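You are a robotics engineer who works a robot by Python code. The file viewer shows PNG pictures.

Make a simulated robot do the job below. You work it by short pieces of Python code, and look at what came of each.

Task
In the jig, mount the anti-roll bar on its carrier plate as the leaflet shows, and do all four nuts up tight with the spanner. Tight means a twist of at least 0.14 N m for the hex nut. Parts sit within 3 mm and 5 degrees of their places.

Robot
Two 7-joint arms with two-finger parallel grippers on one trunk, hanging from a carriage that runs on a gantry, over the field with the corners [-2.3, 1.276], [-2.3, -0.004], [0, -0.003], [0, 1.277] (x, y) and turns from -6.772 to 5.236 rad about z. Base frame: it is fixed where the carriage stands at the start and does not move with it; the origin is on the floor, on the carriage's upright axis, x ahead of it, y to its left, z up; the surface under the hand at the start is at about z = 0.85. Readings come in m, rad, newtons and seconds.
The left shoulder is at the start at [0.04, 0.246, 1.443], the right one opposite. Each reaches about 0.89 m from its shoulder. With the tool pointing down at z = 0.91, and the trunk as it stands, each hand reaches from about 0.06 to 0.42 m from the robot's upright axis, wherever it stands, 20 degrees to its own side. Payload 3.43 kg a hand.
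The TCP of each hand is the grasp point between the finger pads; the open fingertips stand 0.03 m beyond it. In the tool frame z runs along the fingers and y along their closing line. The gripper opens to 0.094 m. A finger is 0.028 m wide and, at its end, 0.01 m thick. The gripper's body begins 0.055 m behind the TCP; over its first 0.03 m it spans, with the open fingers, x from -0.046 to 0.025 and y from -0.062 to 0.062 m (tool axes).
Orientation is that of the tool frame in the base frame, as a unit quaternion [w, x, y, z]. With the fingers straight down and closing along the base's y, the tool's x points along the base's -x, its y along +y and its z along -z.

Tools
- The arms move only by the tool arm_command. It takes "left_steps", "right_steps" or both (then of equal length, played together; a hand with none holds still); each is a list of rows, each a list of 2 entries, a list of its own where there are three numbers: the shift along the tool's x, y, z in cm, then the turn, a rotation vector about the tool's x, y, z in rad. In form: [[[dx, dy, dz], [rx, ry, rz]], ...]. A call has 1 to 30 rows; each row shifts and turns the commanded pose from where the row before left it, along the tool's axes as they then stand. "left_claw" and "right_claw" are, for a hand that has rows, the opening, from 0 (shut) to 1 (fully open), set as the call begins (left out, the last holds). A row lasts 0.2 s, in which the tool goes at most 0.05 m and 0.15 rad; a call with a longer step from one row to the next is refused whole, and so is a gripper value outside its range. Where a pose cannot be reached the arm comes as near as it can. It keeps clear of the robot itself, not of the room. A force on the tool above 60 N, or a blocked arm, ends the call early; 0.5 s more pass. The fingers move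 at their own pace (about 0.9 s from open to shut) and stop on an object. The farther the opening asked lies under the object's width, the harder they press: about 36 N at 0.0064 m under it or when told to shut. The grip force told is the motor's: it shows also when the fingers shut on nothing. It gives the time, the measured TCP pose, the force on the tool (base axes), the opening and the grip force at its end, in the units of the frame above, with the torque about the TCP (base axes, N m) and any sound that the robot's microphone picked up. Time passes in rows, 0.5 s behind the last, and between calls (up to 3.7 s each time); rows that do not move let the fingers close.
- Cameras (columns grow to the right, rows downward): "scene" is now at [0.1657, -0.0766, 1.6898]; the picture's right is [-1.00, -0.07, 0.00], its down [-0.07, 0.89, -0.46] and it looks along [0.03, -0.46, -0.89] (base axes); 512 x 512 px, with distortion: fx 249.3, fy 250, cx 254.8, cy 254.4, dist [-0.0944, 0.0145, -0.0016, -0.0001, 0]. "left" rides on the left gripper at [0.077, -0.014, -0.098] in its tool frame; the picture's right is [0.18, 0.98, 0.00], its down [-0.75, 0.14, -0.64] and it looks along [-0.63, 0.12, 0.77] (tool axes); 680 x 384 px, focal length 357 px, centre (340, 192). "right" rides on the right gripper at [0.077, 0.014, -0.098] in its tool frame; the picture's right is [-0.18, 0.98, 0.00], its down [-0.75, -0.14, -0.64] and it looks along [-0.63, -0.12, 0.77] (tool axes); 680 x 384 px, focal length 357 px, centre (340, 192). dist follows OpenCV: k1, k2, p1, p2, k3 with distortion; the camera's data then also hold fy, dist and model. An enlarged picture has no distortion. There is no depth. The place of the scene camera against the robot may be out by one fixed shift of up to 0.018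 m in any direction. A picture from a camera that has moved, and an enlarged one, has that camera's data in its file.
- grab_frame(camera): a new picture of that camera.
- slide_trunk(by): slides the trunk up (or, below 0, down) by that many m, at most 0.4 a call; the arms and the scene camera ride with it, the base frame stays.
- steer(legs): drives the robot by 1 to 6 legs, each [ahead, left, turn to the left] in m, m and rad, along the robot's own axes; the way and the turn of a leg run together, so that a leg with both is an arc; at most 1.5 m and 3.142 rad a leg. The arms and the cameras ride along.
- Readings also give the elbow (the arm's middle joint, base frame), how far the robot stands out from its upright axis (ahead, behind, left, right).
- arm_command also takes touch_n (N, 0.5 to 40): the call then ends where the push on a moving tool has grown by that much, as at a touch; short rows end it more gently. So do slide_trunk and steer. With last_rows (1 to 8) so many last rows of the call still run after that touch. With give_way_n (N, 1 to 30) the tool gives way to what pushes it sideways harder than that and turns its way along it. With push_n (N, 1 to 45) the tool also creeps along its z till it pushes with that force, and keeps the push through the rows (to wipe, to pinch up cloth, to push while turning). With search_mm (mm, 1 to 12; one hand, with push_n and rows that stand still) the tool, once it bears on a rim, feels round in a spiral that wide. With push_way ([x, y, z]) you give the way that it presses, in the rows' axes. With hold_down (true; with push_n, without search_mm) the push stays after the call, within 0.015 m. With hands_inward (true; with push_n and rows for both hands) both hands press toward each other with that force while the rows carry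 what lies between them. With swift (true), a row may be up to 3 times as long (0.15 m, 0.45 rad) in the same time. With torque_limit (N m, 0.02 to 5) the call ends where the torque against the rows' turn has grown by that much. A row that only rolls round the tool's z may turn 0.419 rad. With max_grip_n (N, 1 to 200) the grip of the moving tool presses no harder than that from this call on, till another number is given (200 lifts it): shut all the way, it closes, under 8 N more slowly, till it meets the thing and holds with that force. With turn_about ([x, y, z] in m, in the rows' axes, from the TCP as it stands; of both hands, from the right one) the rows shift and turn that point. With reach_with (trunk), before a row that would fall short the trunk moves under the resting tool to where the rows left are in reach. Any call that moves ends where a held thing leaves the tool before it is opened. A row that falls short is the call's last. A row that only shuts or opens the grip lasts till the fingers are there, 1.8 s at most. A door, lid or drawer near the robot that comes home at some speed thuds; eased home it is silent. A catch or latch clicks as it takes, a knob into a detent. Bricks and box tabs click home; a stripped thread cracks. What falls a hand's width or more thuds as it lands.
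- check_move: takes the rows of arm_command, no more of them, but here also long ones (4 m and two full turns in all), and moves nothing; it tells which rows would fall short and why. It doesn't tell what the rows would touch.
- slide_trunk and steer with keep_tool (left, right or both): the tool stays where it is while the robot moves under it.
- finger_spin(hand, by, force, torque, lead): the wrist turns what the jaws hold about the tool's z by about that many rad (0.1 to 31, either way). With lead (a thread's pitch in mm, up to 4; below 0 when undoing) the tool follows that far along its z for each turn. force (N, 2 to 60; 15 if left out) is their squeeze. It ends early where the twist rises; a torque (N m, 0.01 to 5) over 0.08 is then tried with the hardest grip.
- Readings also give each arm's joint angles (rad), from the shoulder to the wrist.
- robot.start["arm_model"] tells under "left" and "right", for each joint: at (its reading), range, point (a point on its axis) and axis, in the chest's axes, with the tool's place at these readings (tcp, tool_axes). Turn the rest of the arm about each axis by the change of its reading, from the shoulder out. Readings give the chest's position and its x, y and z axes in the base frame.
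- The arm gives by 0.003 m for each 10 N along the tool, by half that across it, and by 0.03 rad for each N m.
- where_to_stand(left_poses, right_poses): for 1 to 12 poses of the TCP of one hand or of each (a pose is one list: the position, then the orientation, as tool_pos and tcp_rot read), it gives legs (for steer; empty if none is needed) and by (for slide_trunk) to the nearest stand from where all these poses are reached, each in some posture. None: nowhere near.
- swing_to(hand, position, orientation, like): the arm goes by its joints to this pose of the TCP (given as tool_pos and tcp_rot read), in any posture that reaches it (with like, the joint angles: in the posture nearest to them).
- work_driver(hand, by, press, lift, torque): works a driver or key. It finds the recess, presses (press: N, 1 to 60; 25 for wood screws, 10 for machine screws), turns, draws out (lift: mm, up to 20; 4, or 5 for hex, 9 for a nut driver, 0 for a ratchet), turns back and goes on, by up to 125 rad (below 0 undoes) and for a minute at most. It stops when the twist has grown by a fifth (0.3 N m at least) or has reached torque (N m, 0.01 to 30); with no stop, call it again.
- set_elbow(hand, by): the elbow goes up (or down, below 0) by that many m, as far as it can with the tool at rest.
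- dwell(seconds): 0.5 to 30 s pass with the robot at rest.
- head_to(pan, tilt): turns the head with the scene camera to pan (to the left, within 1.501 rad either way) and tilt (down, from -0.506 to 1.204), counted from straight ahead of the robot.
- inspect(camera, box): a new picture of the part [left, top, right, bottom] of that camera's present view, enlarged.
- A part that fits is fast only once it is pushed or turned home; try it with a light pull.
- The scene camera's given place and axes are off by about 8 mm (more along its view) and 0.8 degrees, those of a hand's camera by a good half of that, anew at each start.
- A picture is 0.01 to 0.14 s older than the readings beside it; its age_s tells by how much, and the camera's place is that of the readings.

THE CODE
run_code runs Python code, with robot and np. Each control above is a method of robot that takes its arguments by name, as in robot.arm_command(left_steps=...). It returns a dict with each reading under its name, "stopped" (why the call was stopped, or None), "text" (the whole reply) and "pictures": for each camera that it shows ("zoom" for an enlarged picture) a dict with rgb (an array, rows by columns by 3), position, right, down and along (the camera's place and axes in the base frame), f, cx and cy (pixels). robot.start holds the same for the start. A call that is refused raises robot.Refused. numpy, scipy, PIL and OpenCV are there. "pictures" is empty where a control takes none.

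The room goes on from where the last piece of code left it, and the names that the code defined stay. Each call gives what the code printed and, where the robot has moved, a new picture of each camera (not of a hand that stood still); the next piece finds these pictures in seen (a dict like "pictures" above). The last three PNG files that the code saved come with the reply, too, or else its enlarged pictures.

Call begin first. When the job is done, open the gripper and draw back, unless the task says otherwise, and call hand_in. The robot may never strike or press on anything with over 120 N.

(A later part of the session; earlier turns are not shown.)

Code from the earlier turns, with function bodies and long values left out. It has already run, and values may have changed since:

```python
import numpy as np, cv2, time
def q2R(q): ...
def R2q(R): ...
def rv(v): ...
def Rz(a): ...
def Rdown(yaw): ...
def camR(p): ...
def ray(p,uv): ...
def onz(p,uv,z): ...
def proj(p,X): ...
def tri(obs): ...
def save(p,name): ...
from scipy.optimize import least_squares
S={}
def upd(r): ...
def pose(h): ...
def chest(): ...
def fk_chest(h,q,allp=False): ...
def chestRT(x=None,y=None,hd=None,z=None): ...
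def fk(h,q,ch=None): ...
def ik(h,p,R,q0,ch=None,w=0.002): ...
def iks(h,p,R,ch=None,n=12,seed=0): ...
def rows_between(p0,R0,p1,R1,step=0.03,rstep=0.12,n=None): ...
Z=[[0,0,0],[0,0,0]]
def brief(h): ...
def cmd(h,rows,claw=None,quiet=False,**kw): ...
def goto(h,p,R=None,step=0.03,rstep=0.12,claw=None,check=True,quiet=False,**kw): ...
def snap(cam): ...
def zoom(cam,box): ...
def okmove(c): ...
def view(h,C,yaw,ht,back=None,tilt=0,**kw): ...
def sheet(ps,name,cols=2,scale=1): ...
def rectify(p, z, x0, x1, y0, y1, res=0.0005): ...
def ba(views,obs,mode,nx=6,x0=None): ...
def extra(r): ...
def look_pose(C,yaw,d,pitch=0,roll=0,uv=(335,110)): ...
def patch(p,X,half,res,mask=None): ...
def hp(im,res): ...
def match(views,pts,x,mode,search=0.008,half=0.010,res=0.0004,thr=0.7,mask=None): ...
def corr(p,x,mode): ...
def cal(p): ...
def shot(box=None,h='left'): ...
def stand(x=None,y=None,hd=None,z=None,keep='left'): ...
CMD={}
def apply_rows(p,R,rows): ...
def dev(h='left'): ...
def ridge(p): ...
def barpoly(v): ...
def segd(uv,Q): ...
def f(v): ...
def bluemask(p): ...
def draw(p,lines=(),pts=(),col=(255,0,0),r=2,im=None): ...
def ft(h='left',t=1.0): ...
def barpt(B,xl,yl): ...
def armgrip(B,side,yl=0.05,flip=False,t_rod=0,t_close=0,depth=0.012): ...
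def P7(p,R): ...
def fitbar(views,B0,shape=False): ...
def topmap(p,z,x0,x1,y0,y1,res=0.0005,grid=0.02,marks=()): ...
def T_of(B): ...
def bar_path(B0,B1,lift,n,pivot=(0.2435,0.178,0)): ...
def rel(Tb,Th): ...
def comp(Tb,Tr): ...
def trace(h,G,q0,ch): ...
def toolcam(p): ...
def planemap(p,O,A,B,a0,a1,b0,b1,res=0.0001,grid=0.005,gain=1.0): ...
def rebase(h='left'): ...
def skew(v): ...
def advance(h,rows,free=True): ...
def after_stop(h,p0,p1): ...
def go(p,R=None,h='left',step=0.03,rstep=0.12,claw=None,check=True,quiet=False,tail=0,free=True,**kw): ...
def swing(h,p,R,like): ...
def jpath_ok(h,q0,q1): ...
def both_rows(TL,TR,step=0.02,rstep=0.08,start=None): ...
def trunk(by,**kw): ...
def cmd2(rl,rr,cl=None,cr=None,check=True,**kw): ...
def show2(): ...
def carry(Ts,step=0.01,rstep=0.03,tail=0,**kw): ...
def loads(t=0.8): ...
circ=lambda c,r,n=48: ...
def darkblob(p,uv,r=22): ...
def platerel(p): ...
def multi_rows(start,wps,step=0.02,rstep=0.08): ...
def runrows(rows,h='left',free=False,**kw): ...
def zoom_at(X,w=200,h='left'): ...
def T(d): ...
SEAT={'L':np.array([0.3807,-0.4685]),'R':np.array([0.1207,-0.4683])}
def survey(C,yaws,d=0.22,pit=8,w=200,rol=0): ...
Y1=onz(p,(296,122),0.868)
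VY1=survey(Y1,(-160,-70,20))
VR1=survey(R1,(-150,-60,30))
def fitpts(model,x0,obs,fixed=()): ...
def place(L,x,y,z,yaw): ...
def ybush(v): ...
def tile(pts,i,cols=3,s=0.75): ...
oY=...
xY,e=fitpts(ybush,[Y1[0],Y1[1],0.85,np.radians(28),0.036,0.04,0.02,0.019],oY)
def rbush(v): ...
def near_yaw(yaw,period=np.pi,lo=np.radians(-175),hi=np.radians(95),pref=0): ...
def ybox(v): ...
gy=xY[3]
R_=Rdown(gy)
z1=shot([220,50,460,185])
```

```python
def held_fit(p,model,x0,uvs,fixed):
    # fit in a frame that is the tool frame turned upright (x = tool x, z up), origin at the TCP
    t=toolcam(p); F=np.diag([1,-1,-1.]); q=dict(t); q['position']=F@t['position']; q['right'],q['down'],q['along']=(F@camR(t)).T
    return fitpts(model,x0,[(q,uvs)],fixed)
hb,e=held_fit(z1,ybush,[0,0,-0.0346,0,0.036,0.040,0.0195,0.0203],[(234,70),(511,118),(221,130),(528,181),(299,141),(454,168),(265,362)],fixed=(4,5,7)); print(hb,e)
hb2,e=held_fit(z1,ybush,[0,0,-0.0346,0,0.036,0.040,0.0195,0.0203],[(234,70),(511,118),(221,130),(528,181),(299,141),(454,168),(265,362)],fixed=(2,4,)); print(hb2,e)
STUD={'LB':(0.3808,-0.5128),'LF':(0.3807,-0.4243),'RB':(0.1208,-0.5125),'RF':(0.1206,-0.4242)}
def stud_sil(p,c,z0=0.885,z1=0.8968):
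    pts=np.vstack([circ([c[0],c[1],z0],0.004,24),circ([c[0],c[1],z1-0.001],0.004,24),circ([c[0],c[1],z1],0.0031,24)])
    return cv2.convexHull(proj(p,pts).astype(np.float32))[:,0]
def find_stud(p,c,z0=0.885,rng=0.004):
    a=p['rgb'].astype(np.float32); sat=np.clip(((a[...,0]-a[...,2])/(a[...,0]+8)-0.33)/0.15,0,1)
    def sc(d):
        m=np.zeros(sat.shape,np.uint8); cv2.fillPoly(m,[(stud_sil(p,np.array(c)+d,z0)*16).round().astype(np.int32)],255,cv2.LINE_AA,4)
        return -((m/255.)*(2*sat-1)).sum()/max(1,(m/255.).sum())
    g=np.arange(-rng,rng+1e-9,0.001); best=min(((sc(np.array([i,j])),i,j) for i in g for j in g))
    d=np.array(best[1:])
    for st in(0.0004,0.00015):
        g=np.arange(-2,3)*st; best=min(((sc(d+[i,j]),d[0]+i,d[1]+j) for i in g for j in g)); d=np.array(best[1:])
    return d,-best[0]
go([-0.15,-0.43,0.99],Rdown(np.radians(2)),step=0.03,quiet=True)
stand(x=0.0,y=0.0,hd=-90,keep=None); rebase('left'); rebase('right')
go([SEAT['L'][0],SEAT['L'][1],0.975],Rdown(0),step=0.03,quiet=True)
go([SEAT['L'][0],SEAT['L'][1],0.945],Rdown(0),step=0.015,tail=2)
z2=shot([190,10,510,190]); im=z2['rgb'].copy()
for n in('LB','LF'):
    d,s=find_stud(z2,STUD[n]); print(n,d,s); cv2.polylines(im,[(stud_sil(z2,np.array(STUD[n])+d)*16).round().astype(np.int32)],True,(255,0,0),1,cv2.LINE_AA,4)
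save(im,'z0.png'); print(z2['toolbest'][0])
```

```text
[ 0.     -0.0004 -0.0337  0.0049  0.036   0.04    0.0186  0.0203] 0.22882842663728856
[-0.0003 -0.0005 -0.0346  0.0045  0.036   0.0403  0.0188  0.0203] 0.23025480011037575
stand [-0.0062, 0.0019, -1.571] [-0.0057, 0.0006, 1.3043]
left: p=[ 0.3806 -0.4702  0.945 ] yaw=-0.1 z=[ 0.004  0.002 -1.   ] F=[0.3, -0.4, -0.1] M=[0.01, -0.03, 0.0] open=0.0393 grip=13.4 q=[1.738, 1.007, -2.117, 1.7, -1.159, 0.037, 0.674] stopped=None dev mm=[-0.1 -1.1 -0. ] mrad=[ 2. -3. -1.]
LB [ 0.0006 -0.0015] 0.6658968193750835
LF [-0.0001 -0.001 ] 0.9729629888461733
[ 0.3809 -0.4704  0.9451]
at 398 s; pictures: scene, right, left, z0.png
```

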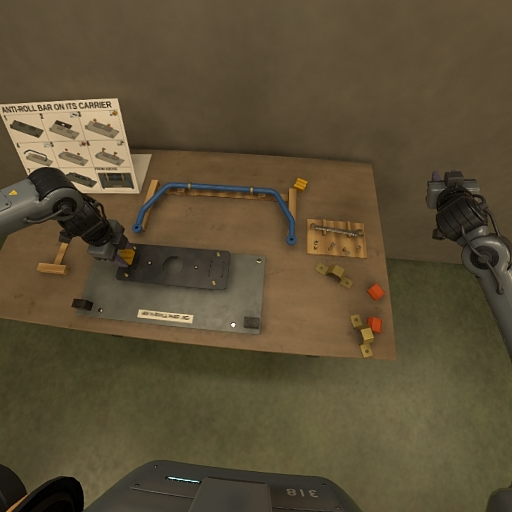

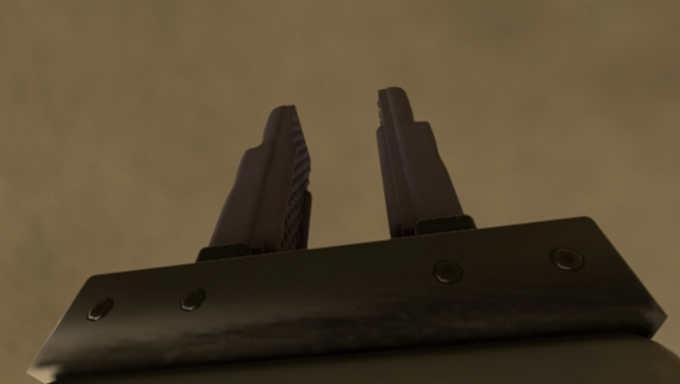

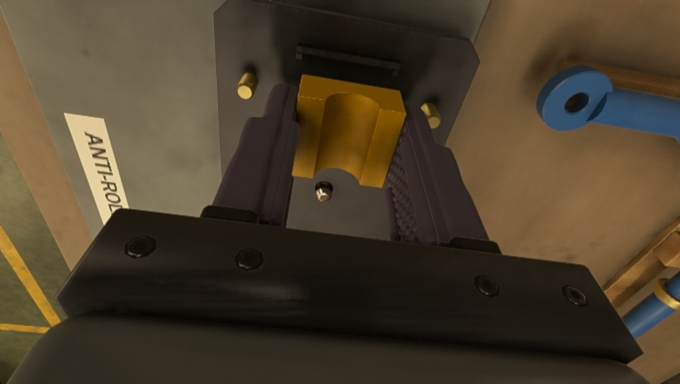

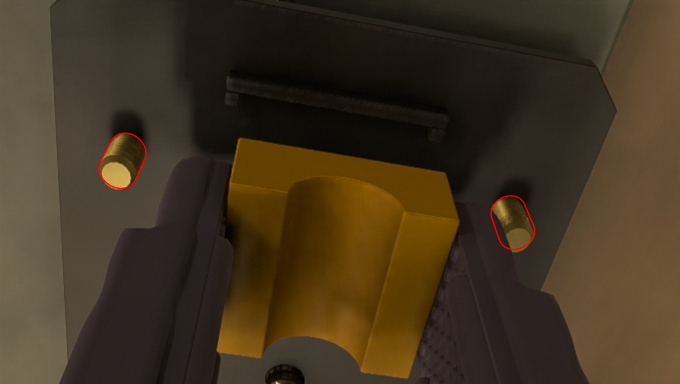

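```python
def nudge(d,**kw):
    p0,R0=CMD['left']; kw.setdefault('free',False); kw.setdefault('check',False); return go(p0+np.array(d),R0,**kw)
nudge([-0.0001,0.0014,-0.017],step=0.005,tail=2)
z2=shot([190,30,510,210]); d,s=find_stud(z2,STUD['LF']); tb=z2['toolbest'][0]
err=SEAT['L']+d-(tb[:2]+[-0.0002,-0.00045]); print(d,s,tb,err)
save(z2,'z0.png')
if np.abs(err).max()<0.002 and s>0.8:
    nudge([err[0]*0.8,err[1]*0.8,-0.002],step=0.002)
    nudge([0,0,-0.011],step=0.0007,touch_n=4)
    print(shot()['toolbest'][0])
```

```text
left: p=[ 0.3808 -0.4661  0.9295] yaw=-0.1 z=[ 0.004  0.002 -1.   ] F=[0.0, -0.2, 0.5] M=[-0.02, 0.01, 0.01] open=0.0393 grip=13.8 q=[1.7, 1.0, -2.121, 1.686, -1.127, 0.021, 0.668] stopped=None dev mm=[0.2 1.6 1.5] mrad=[ 2. -3. -1.]
[-0.0003  0.    ] 0.9800155138349617 [ 0.3805 -0.4676  0.9292] [ 0.0001 -0.0004]
left: p=[ 0.3801 -0.4671  0.9266] yaw=-0.1 z=[ 0.004  0.002 -1.   ] F=[-0.8, 0.0, -0.6] M=[0.01, 0.0, 0.0] open=0.0393 grip=12.6 q=[1.696, 0.998, -2.121, 1.684, -1.124, 0.019, 0.668] stopped=None dev mm=[-0.6  0.9  0.6] mrad=[ 2. -3. -1.]
   note: stopped in row 7 (left hand): the force on the tool changed by as much as was asked; the commanded pose now lies on the row's line, as far along as the tool got
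left: p=[ 0.3804 -0.4692  0.9235] yaw=-0.1 z=[ 0.004 -0.    -1.   ] F=[-0.1, -0.4, -0.3] M=[0.0, -0.01, 0.06] open=0.0393 grip=13.7 q=[1.717, 0.988, -2.157, 1.682, -1.105, 0.03, 0.674] stopped=stopped in row 7 (left hand): the force on the tool changed by as much as was asked; the commanded pose now lies on the row's line, as far along as the tool got dev mm=[-0.3 -1.2  0. ] mrad=[-0. -3. -1.]
[ 0.3814 -0.4689  0.9237]
at 402 s; pictures: scene, left, z0.png
```

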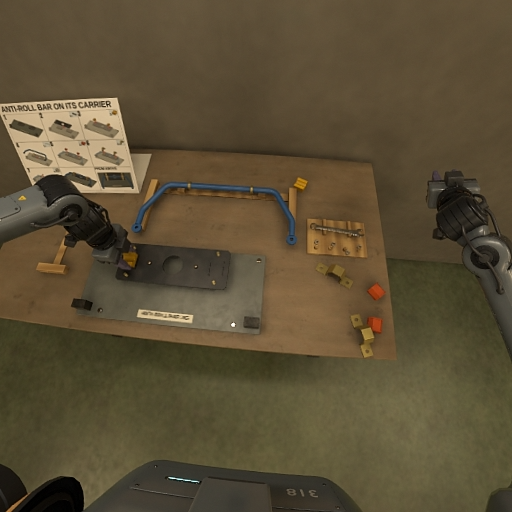

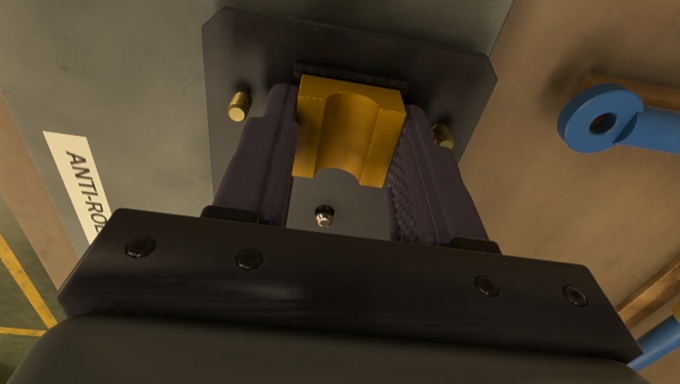

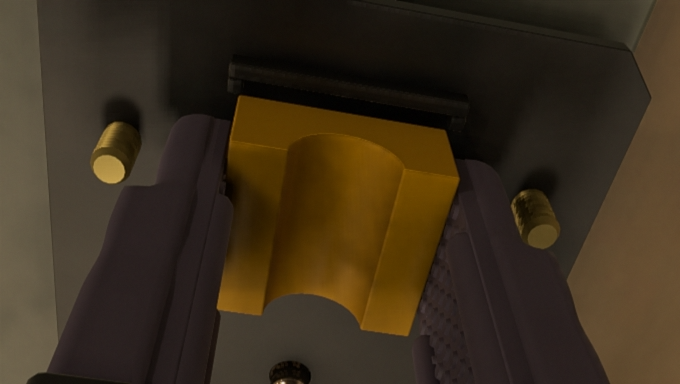

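```python
def bright(p,g=1.8): return np.clip(255*(p['rgb']/255.)**(1/g),0,255).astype(np.uint8)
z2=shot([190,30,510,210]); d,s=find_stud(z2,STUD['LF']); tb=z2['toolbest'][0]
err=SEAT['L']+d-(tb[:2]+[-0.0002,-0.00045]); print(d,s,tb,err)
z3=shot([280,48,425,130]); save(cv2.resize(bright(z3),None,fx=2,fy=2,interpolation=cv2.INTER_CUBIC),'z0.png')
```

```text
[ 0.0007 -0.0005] 0.971439374901914 [ 0.3814 -0.4689  0.9237] [0.0002 0.0004]
at 402 s; pictures: z0.png
```

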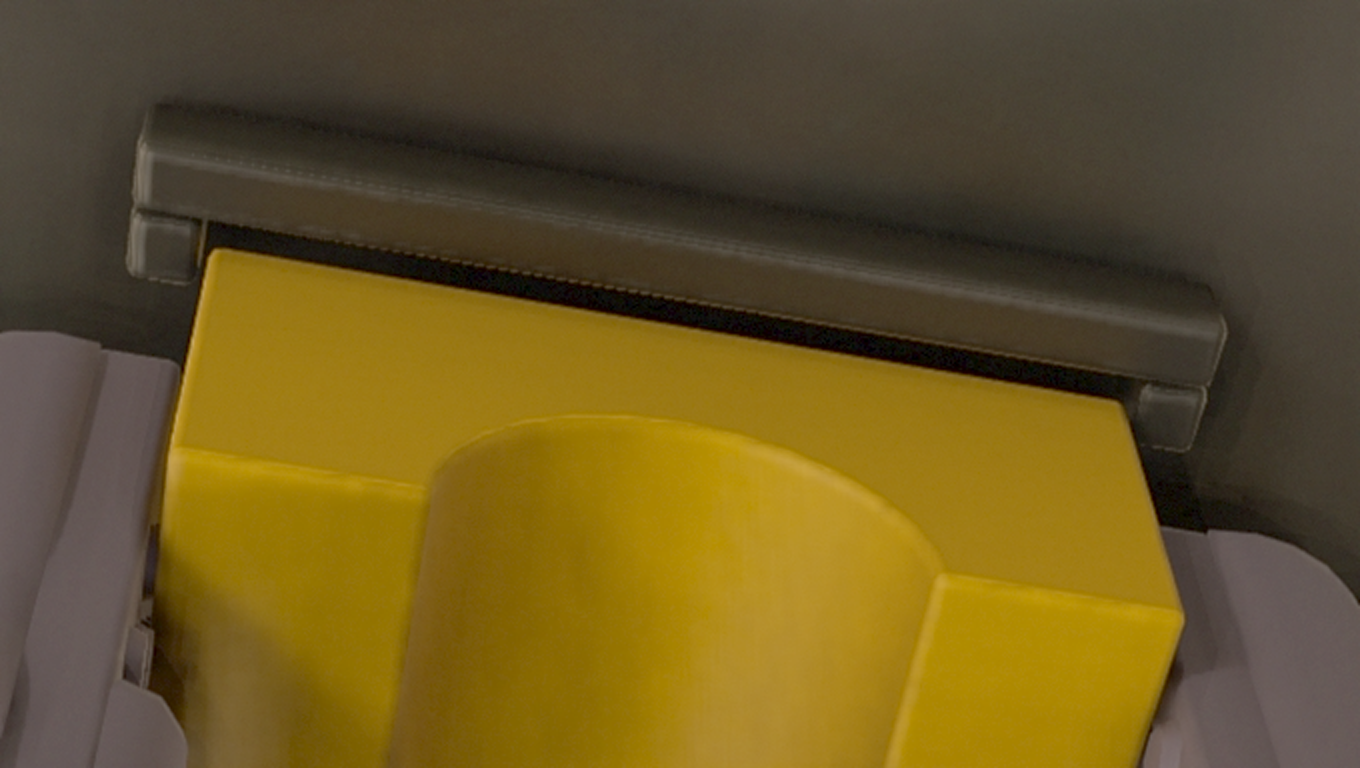

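```python
nudge([0.0008,0,0.0008],step=0.001,tail=1)
nudge([0,0,-0.008],step=0.0007,touch_n=4)
z3=shot([280,48,425,130]); save(cv2.resize(bright(z3),None,fx=1.5,fy=1.5,interpolation=cv2.INTER_CUBIC),'z0.png'); print(z3['toolbest'][0])
```

```text
left: p=[ 0.3809 -0.4671  0.9251] yaw=-0.1 z=[ 0.004 -0.    -1.   ] F=[0.5, -0.5, -0.4] M=[-0.01, 0.0, 0.0] open=0.0393 grip=13.5 q=[1.719, 0.991, -2.155, 1.684, -1.105, 0.03, 0.674] stopped=None dev mm=[-0.6  0.9  0.8] mrad=[-0. -3. -1.]
   note: stopped in row 3 (left hand): the force on the tool changed by as much as was asked; the commanded pose now lies on the row's line, as far along as the tool got
left: p=[ 0.3813 -0.4671  0.9249] yaw=-0.1 z=[ 0.004  0.002 -1.   ] F=[0.7, 0.3, 1.0] M=[0.03, 0.01, 0.02] open=0.0393 grip=13.9 q=[1.717, 0.991, -2.155, 1.684, -1.105, 0.03, 0.674] stopped=stopped in row 3 (left hand): the force on the tool changed by as much as was asked; the commanded pose now lies on the row's line, as far along as the tool got dev mm=[-0.2  0.9  0. ] mrad=[ 2. -3. -1.]
[ 0.3812 -0.467   0.9242]
at 404 s; pictures: scene, z0.png
```

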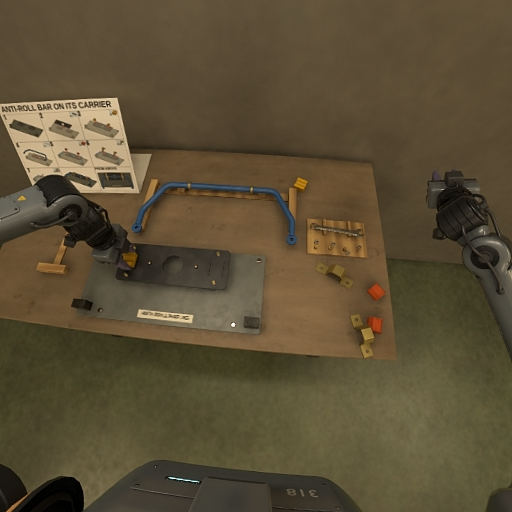

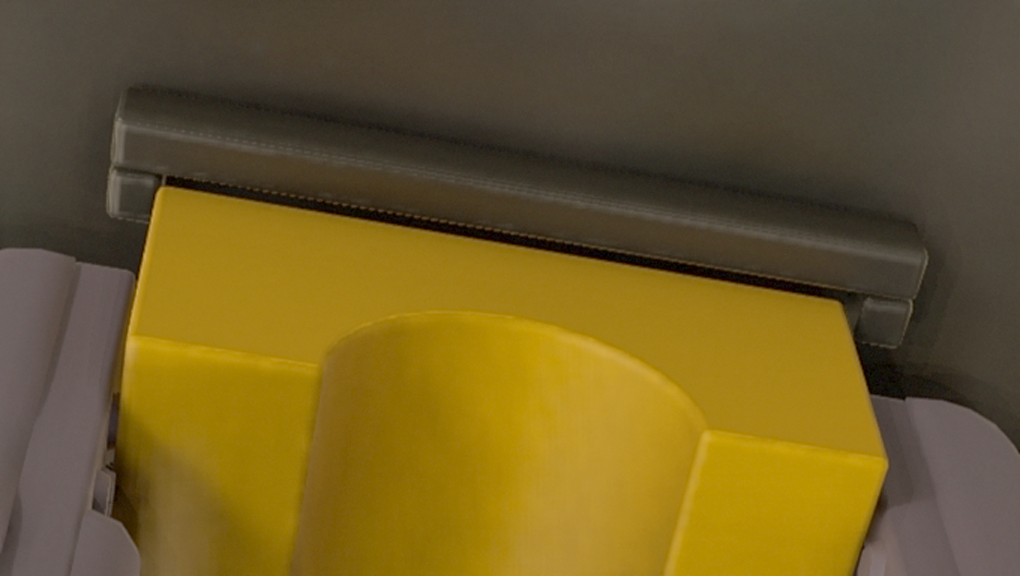

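```python
nudge([0.0002,-0.0005,0.0006],step=0.001,tail=1)
nudge([0,0,-0.008],step=0.0007,touch_n=4)
z3=shot([280,48,425,130]); save(cv2.resize(bright(z3),None,fx=1.5,fy=1.5,interpolation=cv2.INTER_CUBIC),'z0.png'); print(z3['toolbest'][0])
```

```text
left: p=[ 0.3822 -0.4688  0.9251] yaw=-0.1 z=[ 0.004 -0.    -1.   ] F=[-0.4, 0.5, -0.9] M=[0.01, 0.02, -0.01] open=0.0393 grip=13.6 q=[1.719, 0.99, -2.154, 1.681, -1.107, 0.031, 0.672] stopped=None dev mm=[ 0.5 -0.3 -0.4] mrad=[-0. -3. -1.]
   note: stopped in row 12 (left hand): the force on the tool changed by as much as was asked; the commanded pose now lies on the row's line, as far along as the tool got
left: p=[ 0.3821 -0.4683  0.9191] yaw=-0.1 z=[ 0.004 -0.    -1.   ] F=[-0.1, 1.7, 1.1] M=[-0.01, 0.0, 0.04] open=0.0393 grip=13.1 q=[1.703, 0.986, -2.154, 1.674, -1.096, 0.026, 0.668] stopped=stopped in row 12 (left hand): the force on the tool changed by as much as was asked; the commanded pose now lies on the row's line, as far along as the tool got dev mm=[0.4 0.2 0. ] mrad=[-0. -3. -1.]
[ 0.3823 -0.4687  0.9189]
at 407 s; pictures: scene, left, z0.png
```

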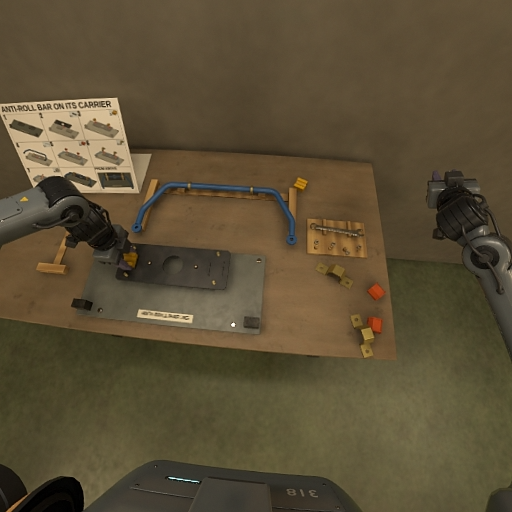

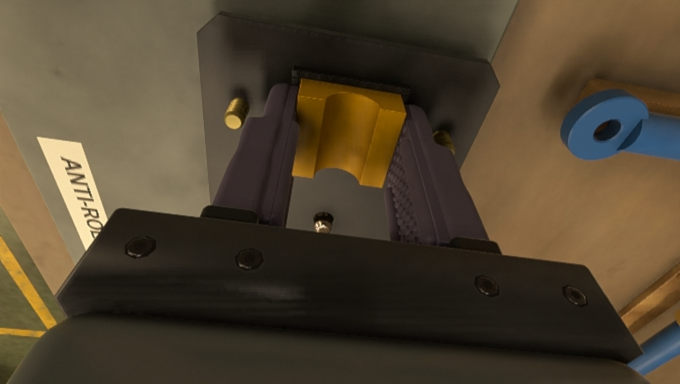

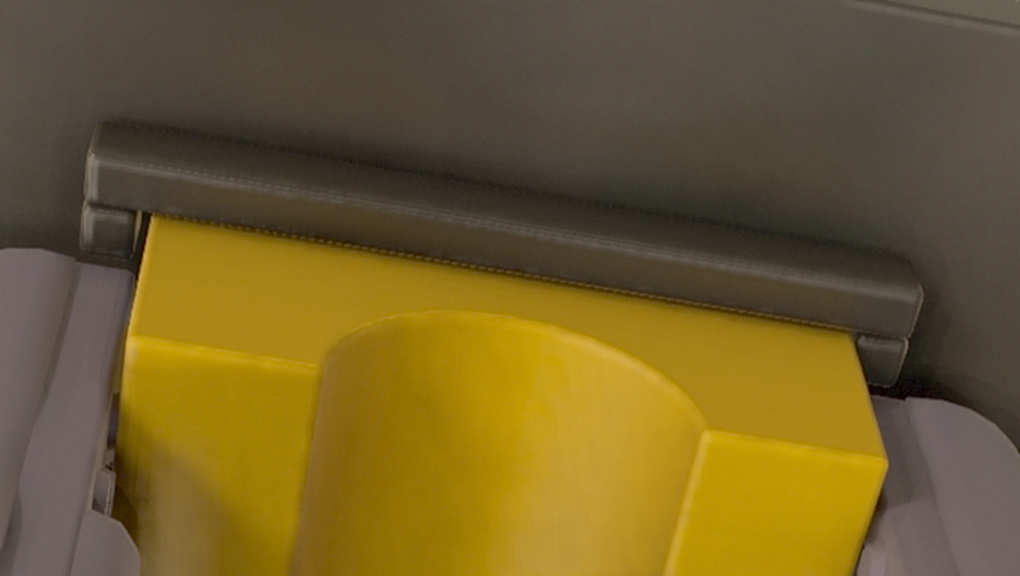

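```python
z2=shot([190,30,510,210]); d,s=find_stud(z2,STUD['LF']); tb=z2['toolbest'][0]; print('seated: stud-based residual',SEAT['L']+d-(tb[:2]+[-0.0002,-0.00045]))
cmd('left',[Z]*3,claw=0.53,max_grip_n=200)
nudge([0,0,0.04],step=0.01,quiet=True)
go([0.25,-0.52,1.03],Rdown(np.radians(-20)),step=0.04,claw=1,quiet=True)
qL=np.array(S['left_joint angles']); Y2=np.array([-0.118,-0.812,0.87])
for x_,hd in((-0.2,-120),(-0.25,-120),(-0.3,-120),(-0.2,-130),(-0.25,-130),(-0.3,-110),(-0.35,-115)):
  s=f'{x_} {hd}:'
  for zt in(1.24,1.30):
    ch=chestRT(x_,0,np.radians(hd),zt)
    for z in(0.885,0.96):
        q,e,er,mg=ik('left',np.array([Y2[0],Y2[1],z]),Rdown(0),qL,ch); s+=f' [e={e:.3f} mg={mg:.2f} q4={q[3]:.2f}]'
  print(s)
```

```text
seated: stud-based residual [-0.0005  0.0005]
left: p=[ 0.3821 -0.4683  0.9191] yaw=-0.1 z=[ 0.004 -0.    -1.   ] F=[0.1, 0.8, 0.2] M=[-0.01, -0.02, -0.02] open=0.0495 grip=0.1 q=[1.703, 0.986, -2.154, 1.672, -1.096, 0.026, 0.668] stopped=None
-0.2 -120: [e=0.009 mg=0.00 q4=0.33] [e=0.007 mg=0.00 q4=0.38] [e=0.014 mg=0.00 q4=0.28] [e=0.008 mg=0.00 q4=0.34]
-0.25 -120: [e=0.005 mg=0.00 q4=0.32] [e=0.004 mg=0.00 q4=0.38] [e=0.010 mg=0.00 q4=0.27] [e=0.004 mg=0.00 q4=0.34]
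-0.3 -120: [e=0.003 mg=0.00 q4=0.32] [e=0.003 mg=0.00 q4=0.37] [e=0.008 mg=0.00 q4=0.26] [e=0.003 mg=0.00 q4=0.33]
-0.2 -130: [e=0.000 mg=0.30 q4=0.54] [e=0.000 mg=0.19 q4=0.65] [e=0.000 mg=0.19 q4=0.43] [e=0.000 mg=0.27 q4=0.56]
-0.25 -130: [e=0.000 mg=0.27 q4=0.58] [e=0.000 mg=0.16 q4=0.69] [e=0.000 mg=0.29 q4=0.45] [e=0.000 mg=0.24 q4=0.61]
-0.3 -110: [e=0.024 mg=0.00 q4=0.31] [e=0.022 mg=0.00 q4=0.37] [e=0.031 mg=0.00 q4=0.27] [e=0.023 mg=0.00 q4=0.32]
-0.35 -115: [e=0.013 mg=0.00 q4=0.30] [e=0.012 mg=0.00 q4=0.36] [e=0.019 mg=0.00 q4=0.26] [e=0.013 mg=0.00 q4=0.32]
at 411 s; pictures: scene, left, 543_zoom.png
```

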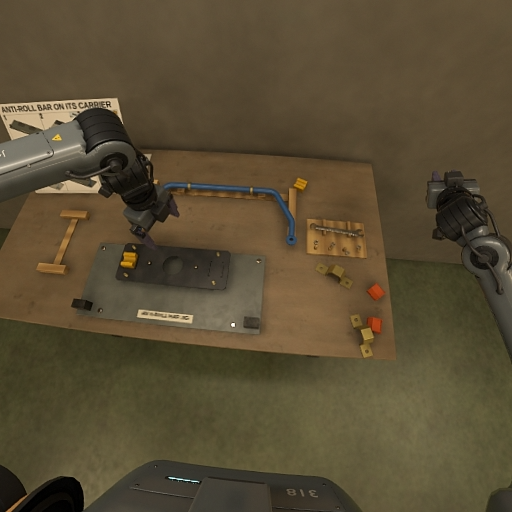

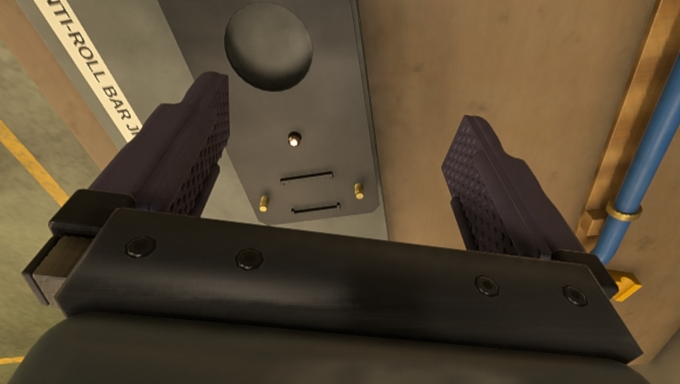

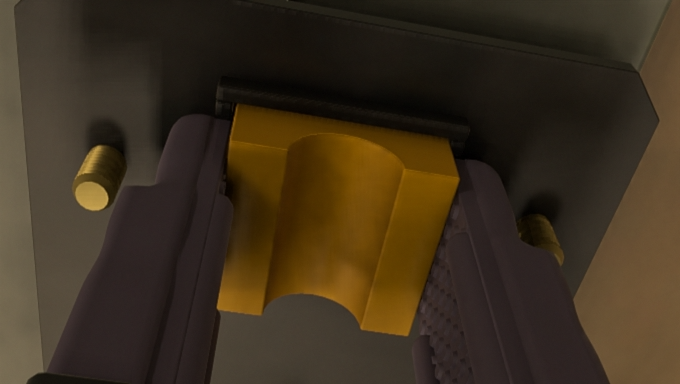

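```python
stand(x=-0.25,y=0,hd=-135,z=1.29,keep=None); rebase('left'); rebase('right'); print(brief('left'))
robot.head_to(pan=0.8,tilt=1.0)
go([-0.16,-0.70,1.02],Rdown(np.radians(0)),step=0.04,quiet=True)
VY2=survey(Y2,(70,0,-160),d=0.22,pit=0,w=240)
sheet(VY2,'z0.png',cols=2)
```

```text
stand [-0.2488, -0.0013, -2.347] [-0.25, -0.0001, 1.2909]
left: p=[-0.4292 -0.5506  1.0144] yaw=-64.3 z=[-0.0028 -0.0006 -1.    ] F=[-0.3, 0.5, 0.7] M=[0.02, 0.01, 0.04] open=0.0942 grip=0.1 q=[1.861, 0.689, -2.037, 1.665, -1.271, 0.194, 0.604] stopped=None
at 430 s; pictures: scene, right, left, z0.png
```

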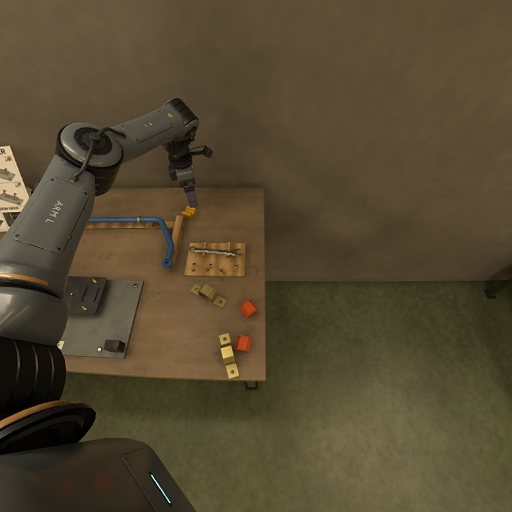

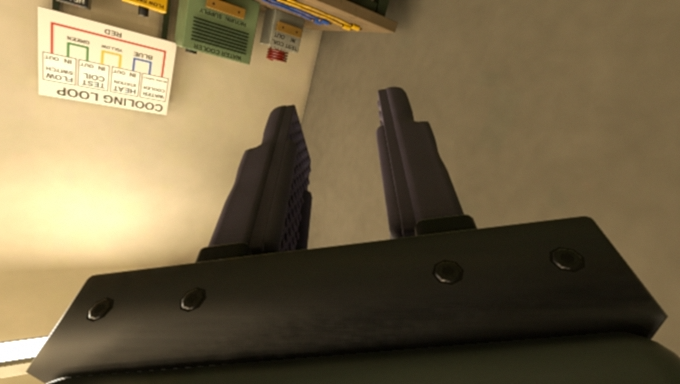

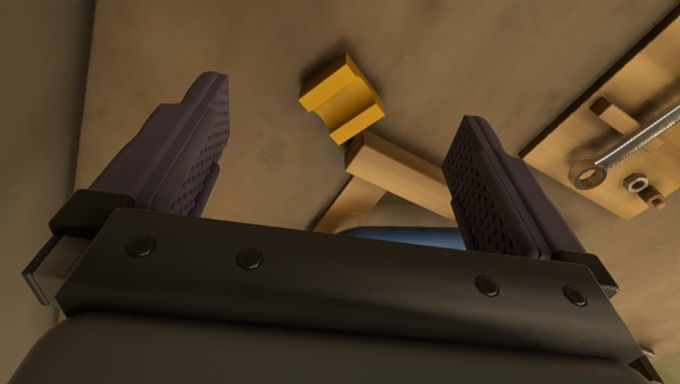

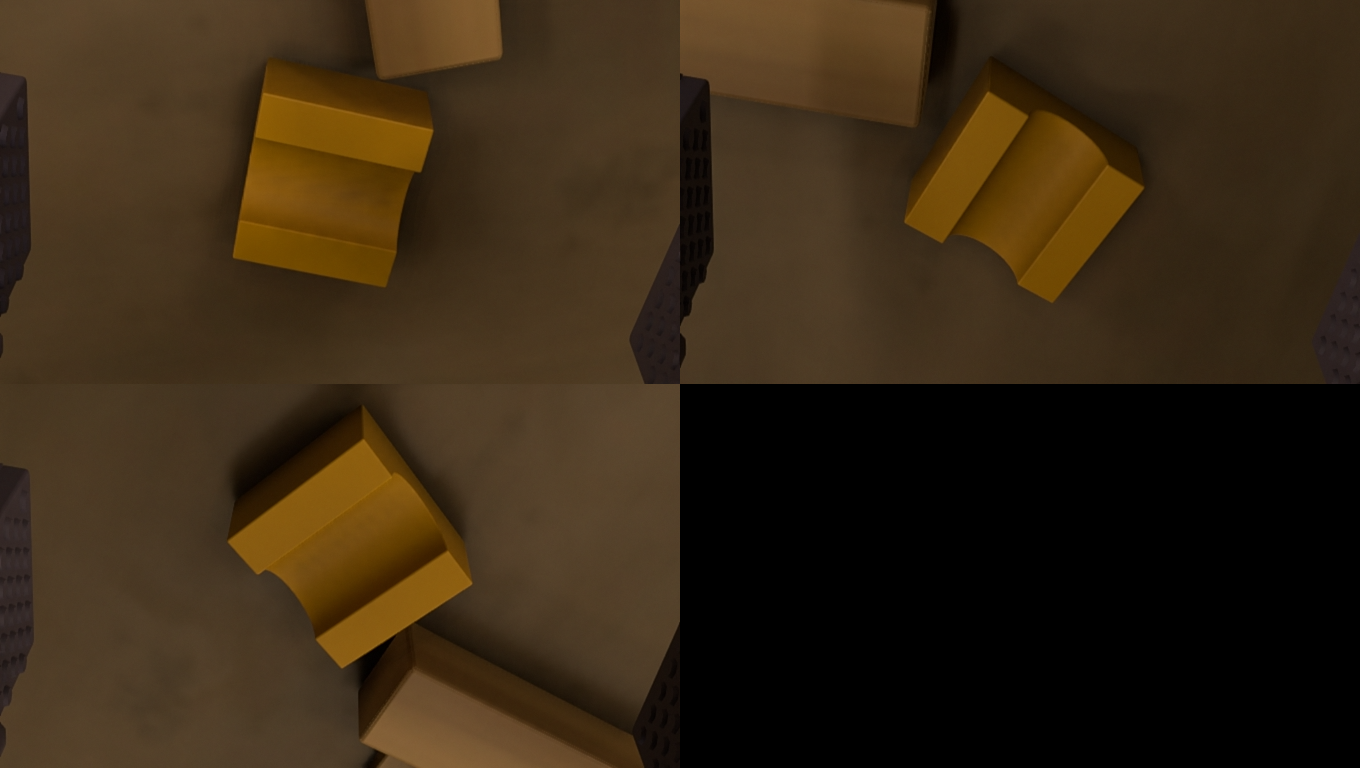

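```python
t2=lambda pts,i: tile(pts,i,cols=2,s=1)
oY=[(VY2[0],t2([(263,93),(433,130),(386,287),(233,258),(268,58),(429,91),(255,137),(421,172),(396,251),(240,221)],0)),
    (VY2[1],t2([(989,93),(1144,187),(1052,303),(905,221),(991,57),(1028,117),(1108,165),(943,243),(1019,284)],1)),
    (VY2[2],t2([(364,438),(472,583),(342,668),(228,541),(363,405),(258,574),(316,639),(448,550)],2))]
xY,e=fitpts(ybush,[Y2[0],Y2[1],0.85,np.radians(-15),0.036,0.04,0.019,0.0203],oY,fixed=(4,5,7)); print(xY,np.degrees(xY[3]),e)
sc1=tri([(VY2[0],(381,78)),(VY2[1],(236,126)),(VY2[2],(413,283))]); sc2=tri([(VY2[0],(502,57)),(VY2[2],(360,352))]); print(sc1,sc2)
for X in(sc1[0],sc2[0]): print(Rz(-xY[3])@(X-xY[:3]))
```

```text
[-0.1212 -0.8125  0.8505 -0.3959  0.036   0.04    0.0186  0.0203] -22.685493957876556 0.7505759697180584
(array([-0.1062, -0.7873,  0.8707]), [0.0006575797124557143, 0.00030916541918298013, 0.0008309239253127048]) (array([-0.0822, -0.7873,  0.8699]), [0.0009093174539401784, 0.0009093174539402725])
[0.0041 0.029  0.0202]
[0.0263 0.0384 0.0193]
at 430 s; pictures: none, as the robot has not moved
```

```python
gy=xY[3]-np.pi/2; R_=Rdown(gy)
go([xY[0],xY[1],0.95],R_,step=0.03,claw=0.56,quiet=True)
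go([xY[0],xY[1],0.915],R_,step=0.015,tail=1)
z1=shot([220,30,460,165]); a=draw(z1,ybox([xY[0],xY[1],0.85,xY[3]]))
r=go([xY[0],xY[1],0.8865],step=0.005,touch_n=4)
if not r['stopped']:
    cmd('left',[Z]*7,claw=0,max_grip_n=15); zg=shot()['toolbest'][0][2]; print(zg)
    go([xY[0]-0.002,xY[1]-0.002,0.90],step=0.005,quiet=True)
    go([xY[0],xY[1]+0.02,0.98],step=0.015,tail=1)
z1=shot([220,50,460,185]); sheet([a,z1],'z0.png')
```

```text
left: p=[-0.1208 -0.8116  0.9141] yaw=-112.7 z=[ 0.005  -0.0039 -1.    ] F=[0.0, 0.4, 0.1] M=[0.0, 0.01, 0.01] open=0.0526 grip=0.1 q=[1.529, 0.969, -2.093, 0.693, -1.173, 0.398, -1.381] stopped=None dev mm=[ 0.3  0.8 -0.8] mrad=[-4. -4. -1.]
left: p=[-0.1197 -0.8121  0.8873] yaw=-112.7 z=[ 0.005  -0.0039 -1.    ] F=[-0.1, 0.2, 0.4] M=[-0.01, 0.0, 0.01] open=0.0526 grip=0.1 q=[1.447, 0.927, -2.094, 0.621, -1.114, 0.44, -1.372] stopped=None dev mm=[1.2 0.4 0.6] mrad=[-3. -4. -1.]
left: p=[-0.1198 -0.8122  0.8873] yaw=-112.7 z=[ 0.005  -0.0039 -1.    ] F=[-0.2, 0.1, -0.4] M=[0.02, 0.04, -0.02] open=0.0358 grip=13.5 q=[1.447, 0.927, -2.094, 0.621, -1.112, 0.44, -1.372] stopped=None
0.8871062721045491
left: p=[-0.12   -0.7909  0.9806] yaw=-112.7 z=[ 0.005  -0.0039 -1.    ] F=[-0.5, -0.1, 0.1] M=[-0.01, 0.0, 0.02] open=0.0358 grip=13.1 q=[1.719, 1.119, -2.032, 0.951, -1.339, 0.236, -1.347] stopped=None dev mm=[1.1 1.4 0.5] mrad=[-3. -3. -1.]
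at 440 s; pictures: scene, left, z0.png
```

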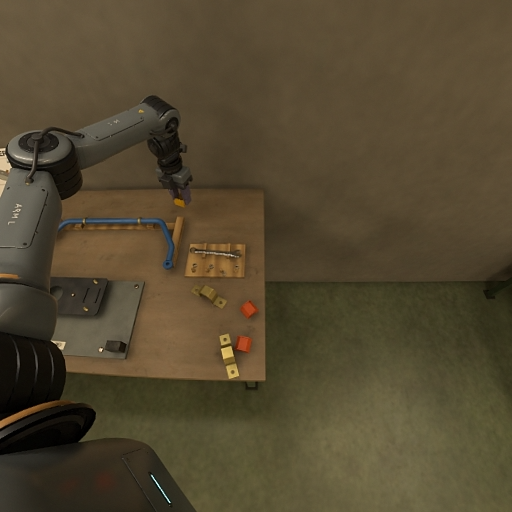

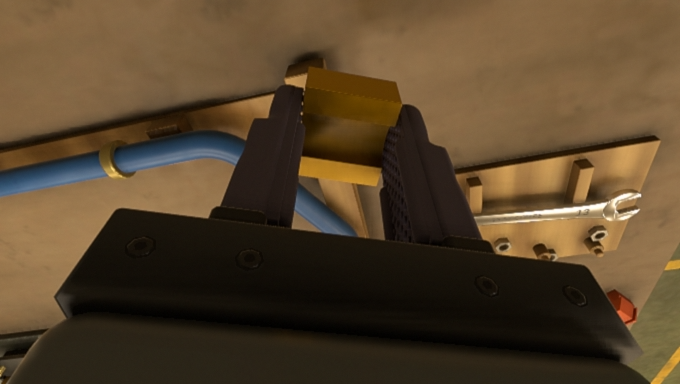

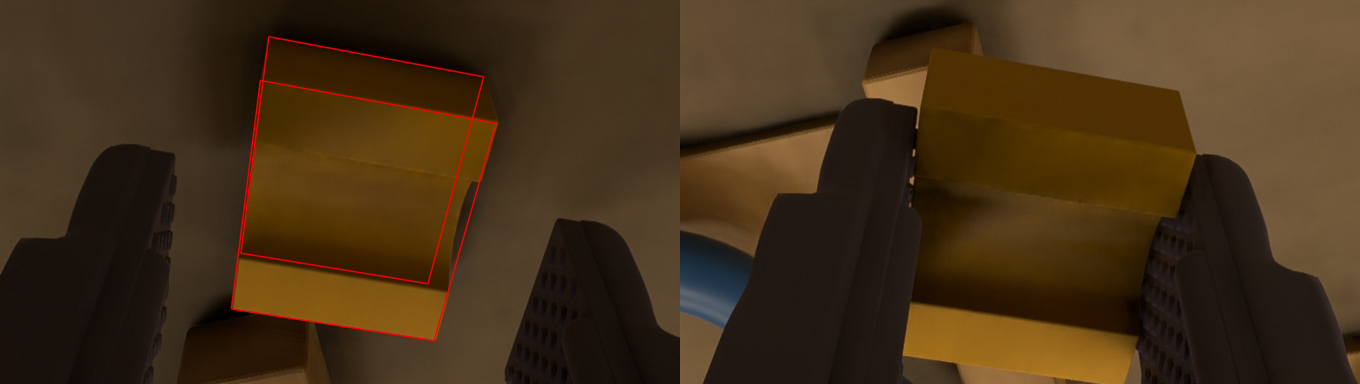

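```python
hb,e=held_fit(z1,ybush,[0,0,-0.0371,np.pi/2,0.036,0.040,0.0188,0.0203],[(931-680,48),(1180-680,92),(921-680,107),(1196-680,152),(1176-680,218),(905-680,355)],fixed=(2,4,5,6,7)); print(hb,np.degrees(hb[3]),e)
go([-0.30,-0.56,1.02],Rdown(np.radians(-125)),step=0.04,quiet=True)
stand(hd=-90,z=1.30,keep=None); stand(x=-0.02,y=0,keep=None); rebase('left'); rebase('right'); robot.head_to(pan=0.1,tilt=1.15)
Rs=Rdown(-np.pi/2-(hb[3]-np.pi/2-0.0045)); off=(Rz(-np.pi/2)@[hb[0],hb[1],0])[:2]; print(off)
tgt=SEAT['R']-off
go([tgt[0],tgt[1],0.98],Rs,step=0.03,quiet=True)
go([tgt[0],tgt[1],0.945],Rs,step=0.01,tail=1)
go([tgt[0],tgt[1],0.9295],Rs,step=0.005,tail=2)
z2=shot([190,0,510,180]); d,s=find_stud(z2,STUD['RB']); tb=z2['toolbest'][0]; print(d,s,tb,SEAT['R']+d-(tb[:2]+off))
z3=shot([280,40,425,122]); sheet([bright(z2),bright(z3)],'z0.png')
```

```text
[-0.     -0.0008 -0.0371  1.5883  0.036   0.04    0.0188  0.0203] 91.00489327259395 1.015735485854124
stand [-0.2495, 0.0016, -1.571] [-0.2491, 0.0002, 1.3009]
stand [-0.02, 0.0022, -1.57] [-0.0228, -0.0003, 1.2998]
[-0.0008  0.    ]
left: p=[ 0.1218 -0.469   0.9445] yaw=-90.8 z=[ 0.  0. -1.] F=[0.5, 0.8, -0.3] M=[0.02, 0.01, -0.03] open=0.0358 grip=13.4 q=[1.691, 0.487, -2.026, 1.759, -1.159, 0.031, -0.332] stopped=None dev mm=[ 0.2 -0.4 -0.3] mrad=[ 0.  0. -1.]
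left: p=[ 0.1213 -0.4667  0.9298] yaw=-90.8 z=[-0.0028  0.     -1.    ] F=[-0.4, -0.6, -1.2] M=[-0.03, 0.0, 0.0] open=0.0358 grip=13.0 q=[1.662, 0.48, -2.037, 1.744, -1.138, 0.009, -0.34] stopped=None dev mm=[-0.1  1.1  0.2] mrad=[-0.  2. -0.]
[-0.0003 -0.0051] 1.0 [ 0.1216 -0.4669  0.9304] [-0.0004 -0.0065]
at 453 s; pictures: scene, right, left, z0.png
```

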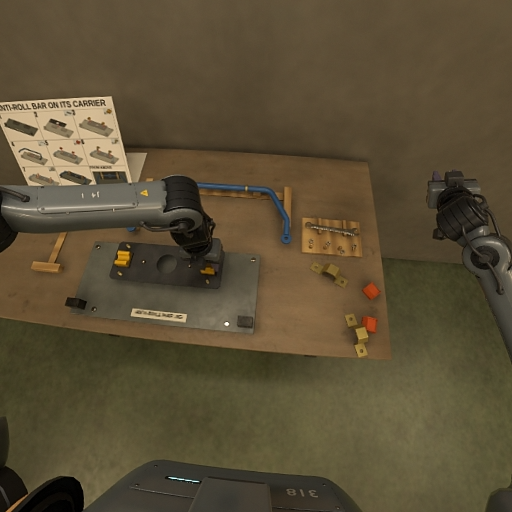

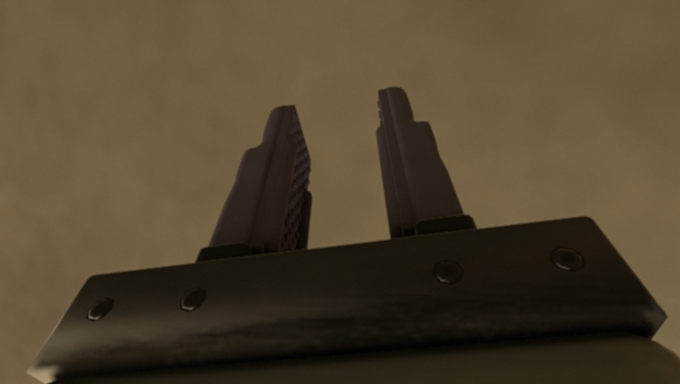

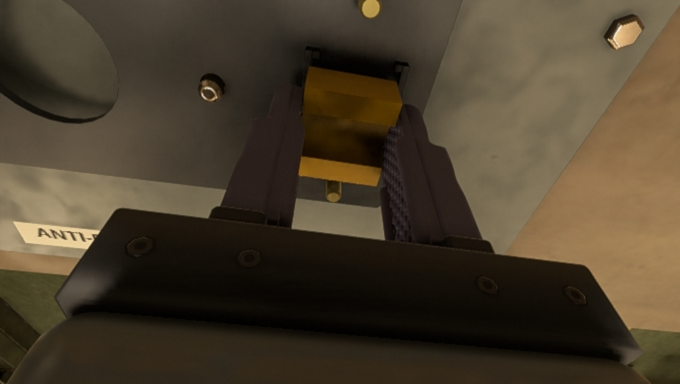

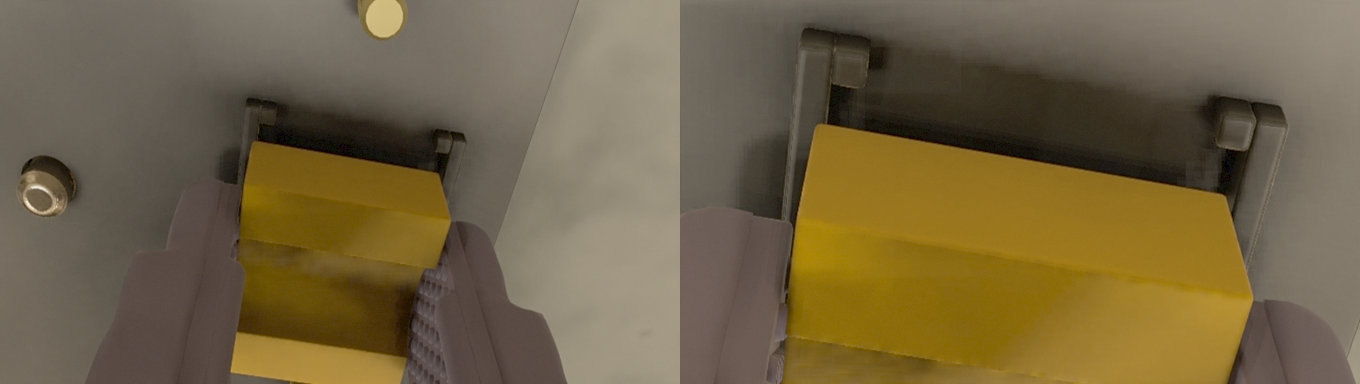

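```python
def seat_err(p,seat_uv,bush_uv,zb):
    s=[onz(p,uv,0.889) for uv in seat_uv]; b=[onz(p,uv,p['toolbest'][0][2]-zb) for uv in bush_uv]
    print('seat',s,np.linalg.norm(s[0]-s[1]),'bush',b,np.linalg.norm(b[0]-b[1]))
    print('angle diff',np.degrees(np.arctan2(*(s[0]-s[1])[[1,0]])-np.arctan2(*(b[0]-b[1])[[1,0]])))
    return (s[0]+s[1])/2-(b[0]+b[1])/2
e_=seat_err(z3,[(152,86),(570,151)],[(136,123),(546,195)],0.0371); print(e_)
p0,R0=CMD['left']
go(p0+[e_[0],e_[1]+0.0005,-0.0027],Rz(np.radians(0.6))@R0,step=0.002,free=False,tail=2)
z3=shot([280,40,425,122]); save(cv2.resize(bright(z3),None,fx=1.5,fy=1.5,interpolation=cv2.INTER_CUBIC),'z0.png'); print(z3['toolbest'][0])
```

```text
seat [array([ 0.138 , -0.4892,  0.889 ]), array([ 0.1007, -0.4896,  0.889 ])] 0.03729076266684227 bush [array([ 0.1389, -0.4875,  0.8933]), array([ 0.1027, -0.487 ,  0.8933])] 0.036177945410496834
angle diff 1.289044651086276
[-0.0015 -0.0021 -0.0043]
left: p=[ 0.1202 -0.4688  0.9271] yaw=-90.3 z=[ 0.  0. -1.] F=[0.3, 0.0, -0.3] M=[0.0, 0.02, -0.03] open=0.0358 grip=13.5 q=[1.655, 0.473, -2.037, 1.73, -1.136, 0.009, -0.335] stopped=None dev mm=[0.2 0.7 0.2] mrad=[-0. -1. -2.]
[ 0.12   -0.4685  0.9271]
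at 454 s; pictures: scene, left, z0.png
```

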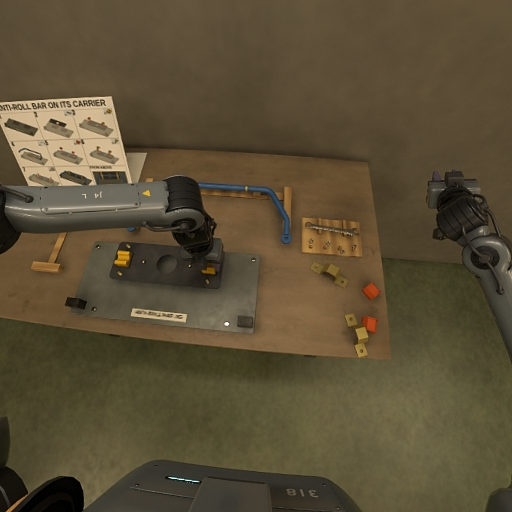

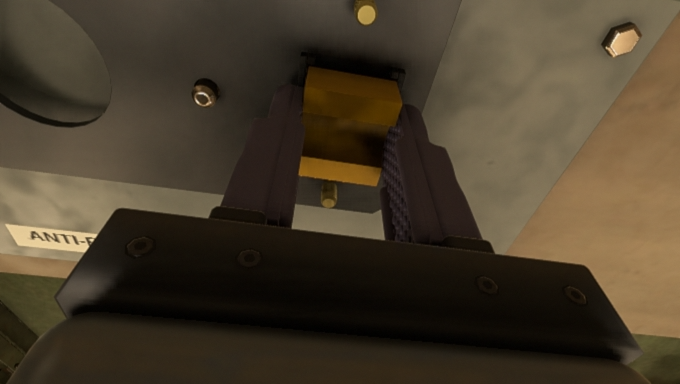

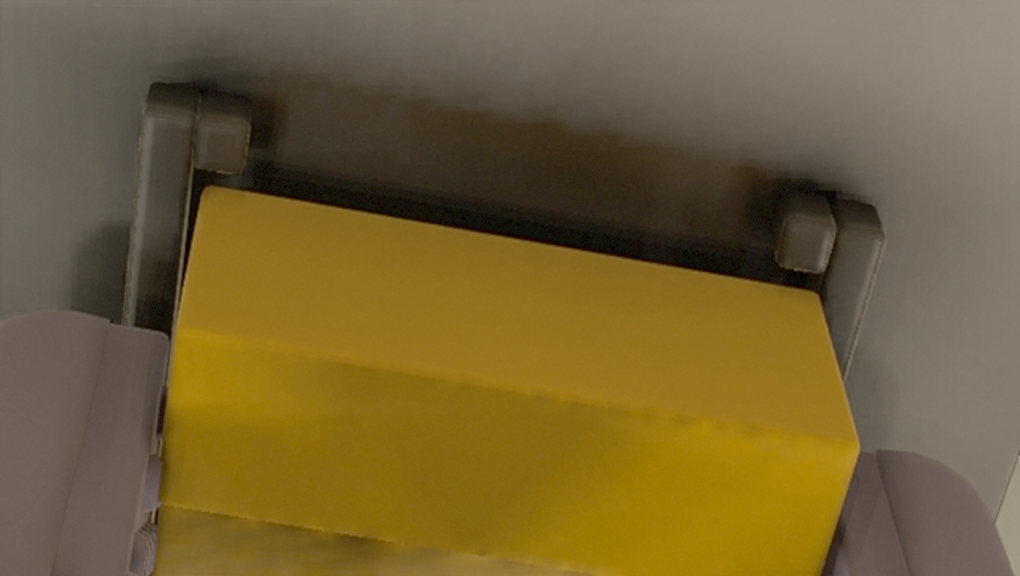

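```python
e_=seat_err(z3,[(194/1.5,167/1.5),(826/1.5,274/1.5)],[(204/1.5,185/1.5),(820/1.5,293/1.5)],0.0371); print(e_)
p0,R0=CMD['left']
go(p0+[e_[0]*0.8,e_[1]+0.0005,0],Rz(np.radians(0.4))@R0,step=0.002,free=False,tail=1)
nudge([0,0,-0.008],step=0.0007,touch_n=4)
z3=shot([280,40,425,122]); save(cv2.resize(bright(z3),None,fx=1.5,fy=1.5,interpolation=cv2.INTER_CUBIC),'z0.png'); print(z3['toolbest'][0])
```

```text
seat [array([ 0.1383, -0.4895,  0.889 ]), array([ 0.1011, -0.4896,  0.889 ])] 0.03719995917872081 bush [array([ 0.1376, -0.4889,  0.89  ]), array([ 0.1013, -0.4888,  0.89  ])] 0.036237575731322726
angle diff 0.38532901871430786
[ 0.0002 -0.0007 -0.001 ]
left: p=[ 0.1207 -0.4683  0.928 ] yaw=-89.8 z=[-0.0028 -0.     -1.    ] F=[0.2, 0.4, -0.6] M=[-0.01, 0.02, 0.02] open=0.0358 grip=13.8 q=[1.653, 0.475, -2.035, 1.73, -1.136, 0.007, -0.328] stopped=None dev mm=[0.5 1.4 1.1] mrad=[-0.  2. -1.]
   note: stopped in row 4 (left hand): the force on the tool changed by as much as was asked; the commanded pose now lies on the row's line, as far along as the tool got
left: p=[ 0.1217 -0.4687  0.9269] yaw=-89.8 z=[-0.0028 -0.     -1.    ] F=[0.3, -0.5, 0.8] M=[-0.03, -0.03, -0.01] open=0.0358 grip=13.2 q=[1.653, 0.475, -2.035, 1.728, -1.136, 0.007, -0.33] stopped=stopped in row 4 (left hand): the force on the tool changed by as much as was asked; the commanded pose now lies on the row's line, as far along as the tool got dev mm=[1.5 1.  0. ] mrad=[-0.  2. -1.]
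[ 0.1225 -0.4696  0.927 ]
at 456 s; pictures: scene, z0.png
```

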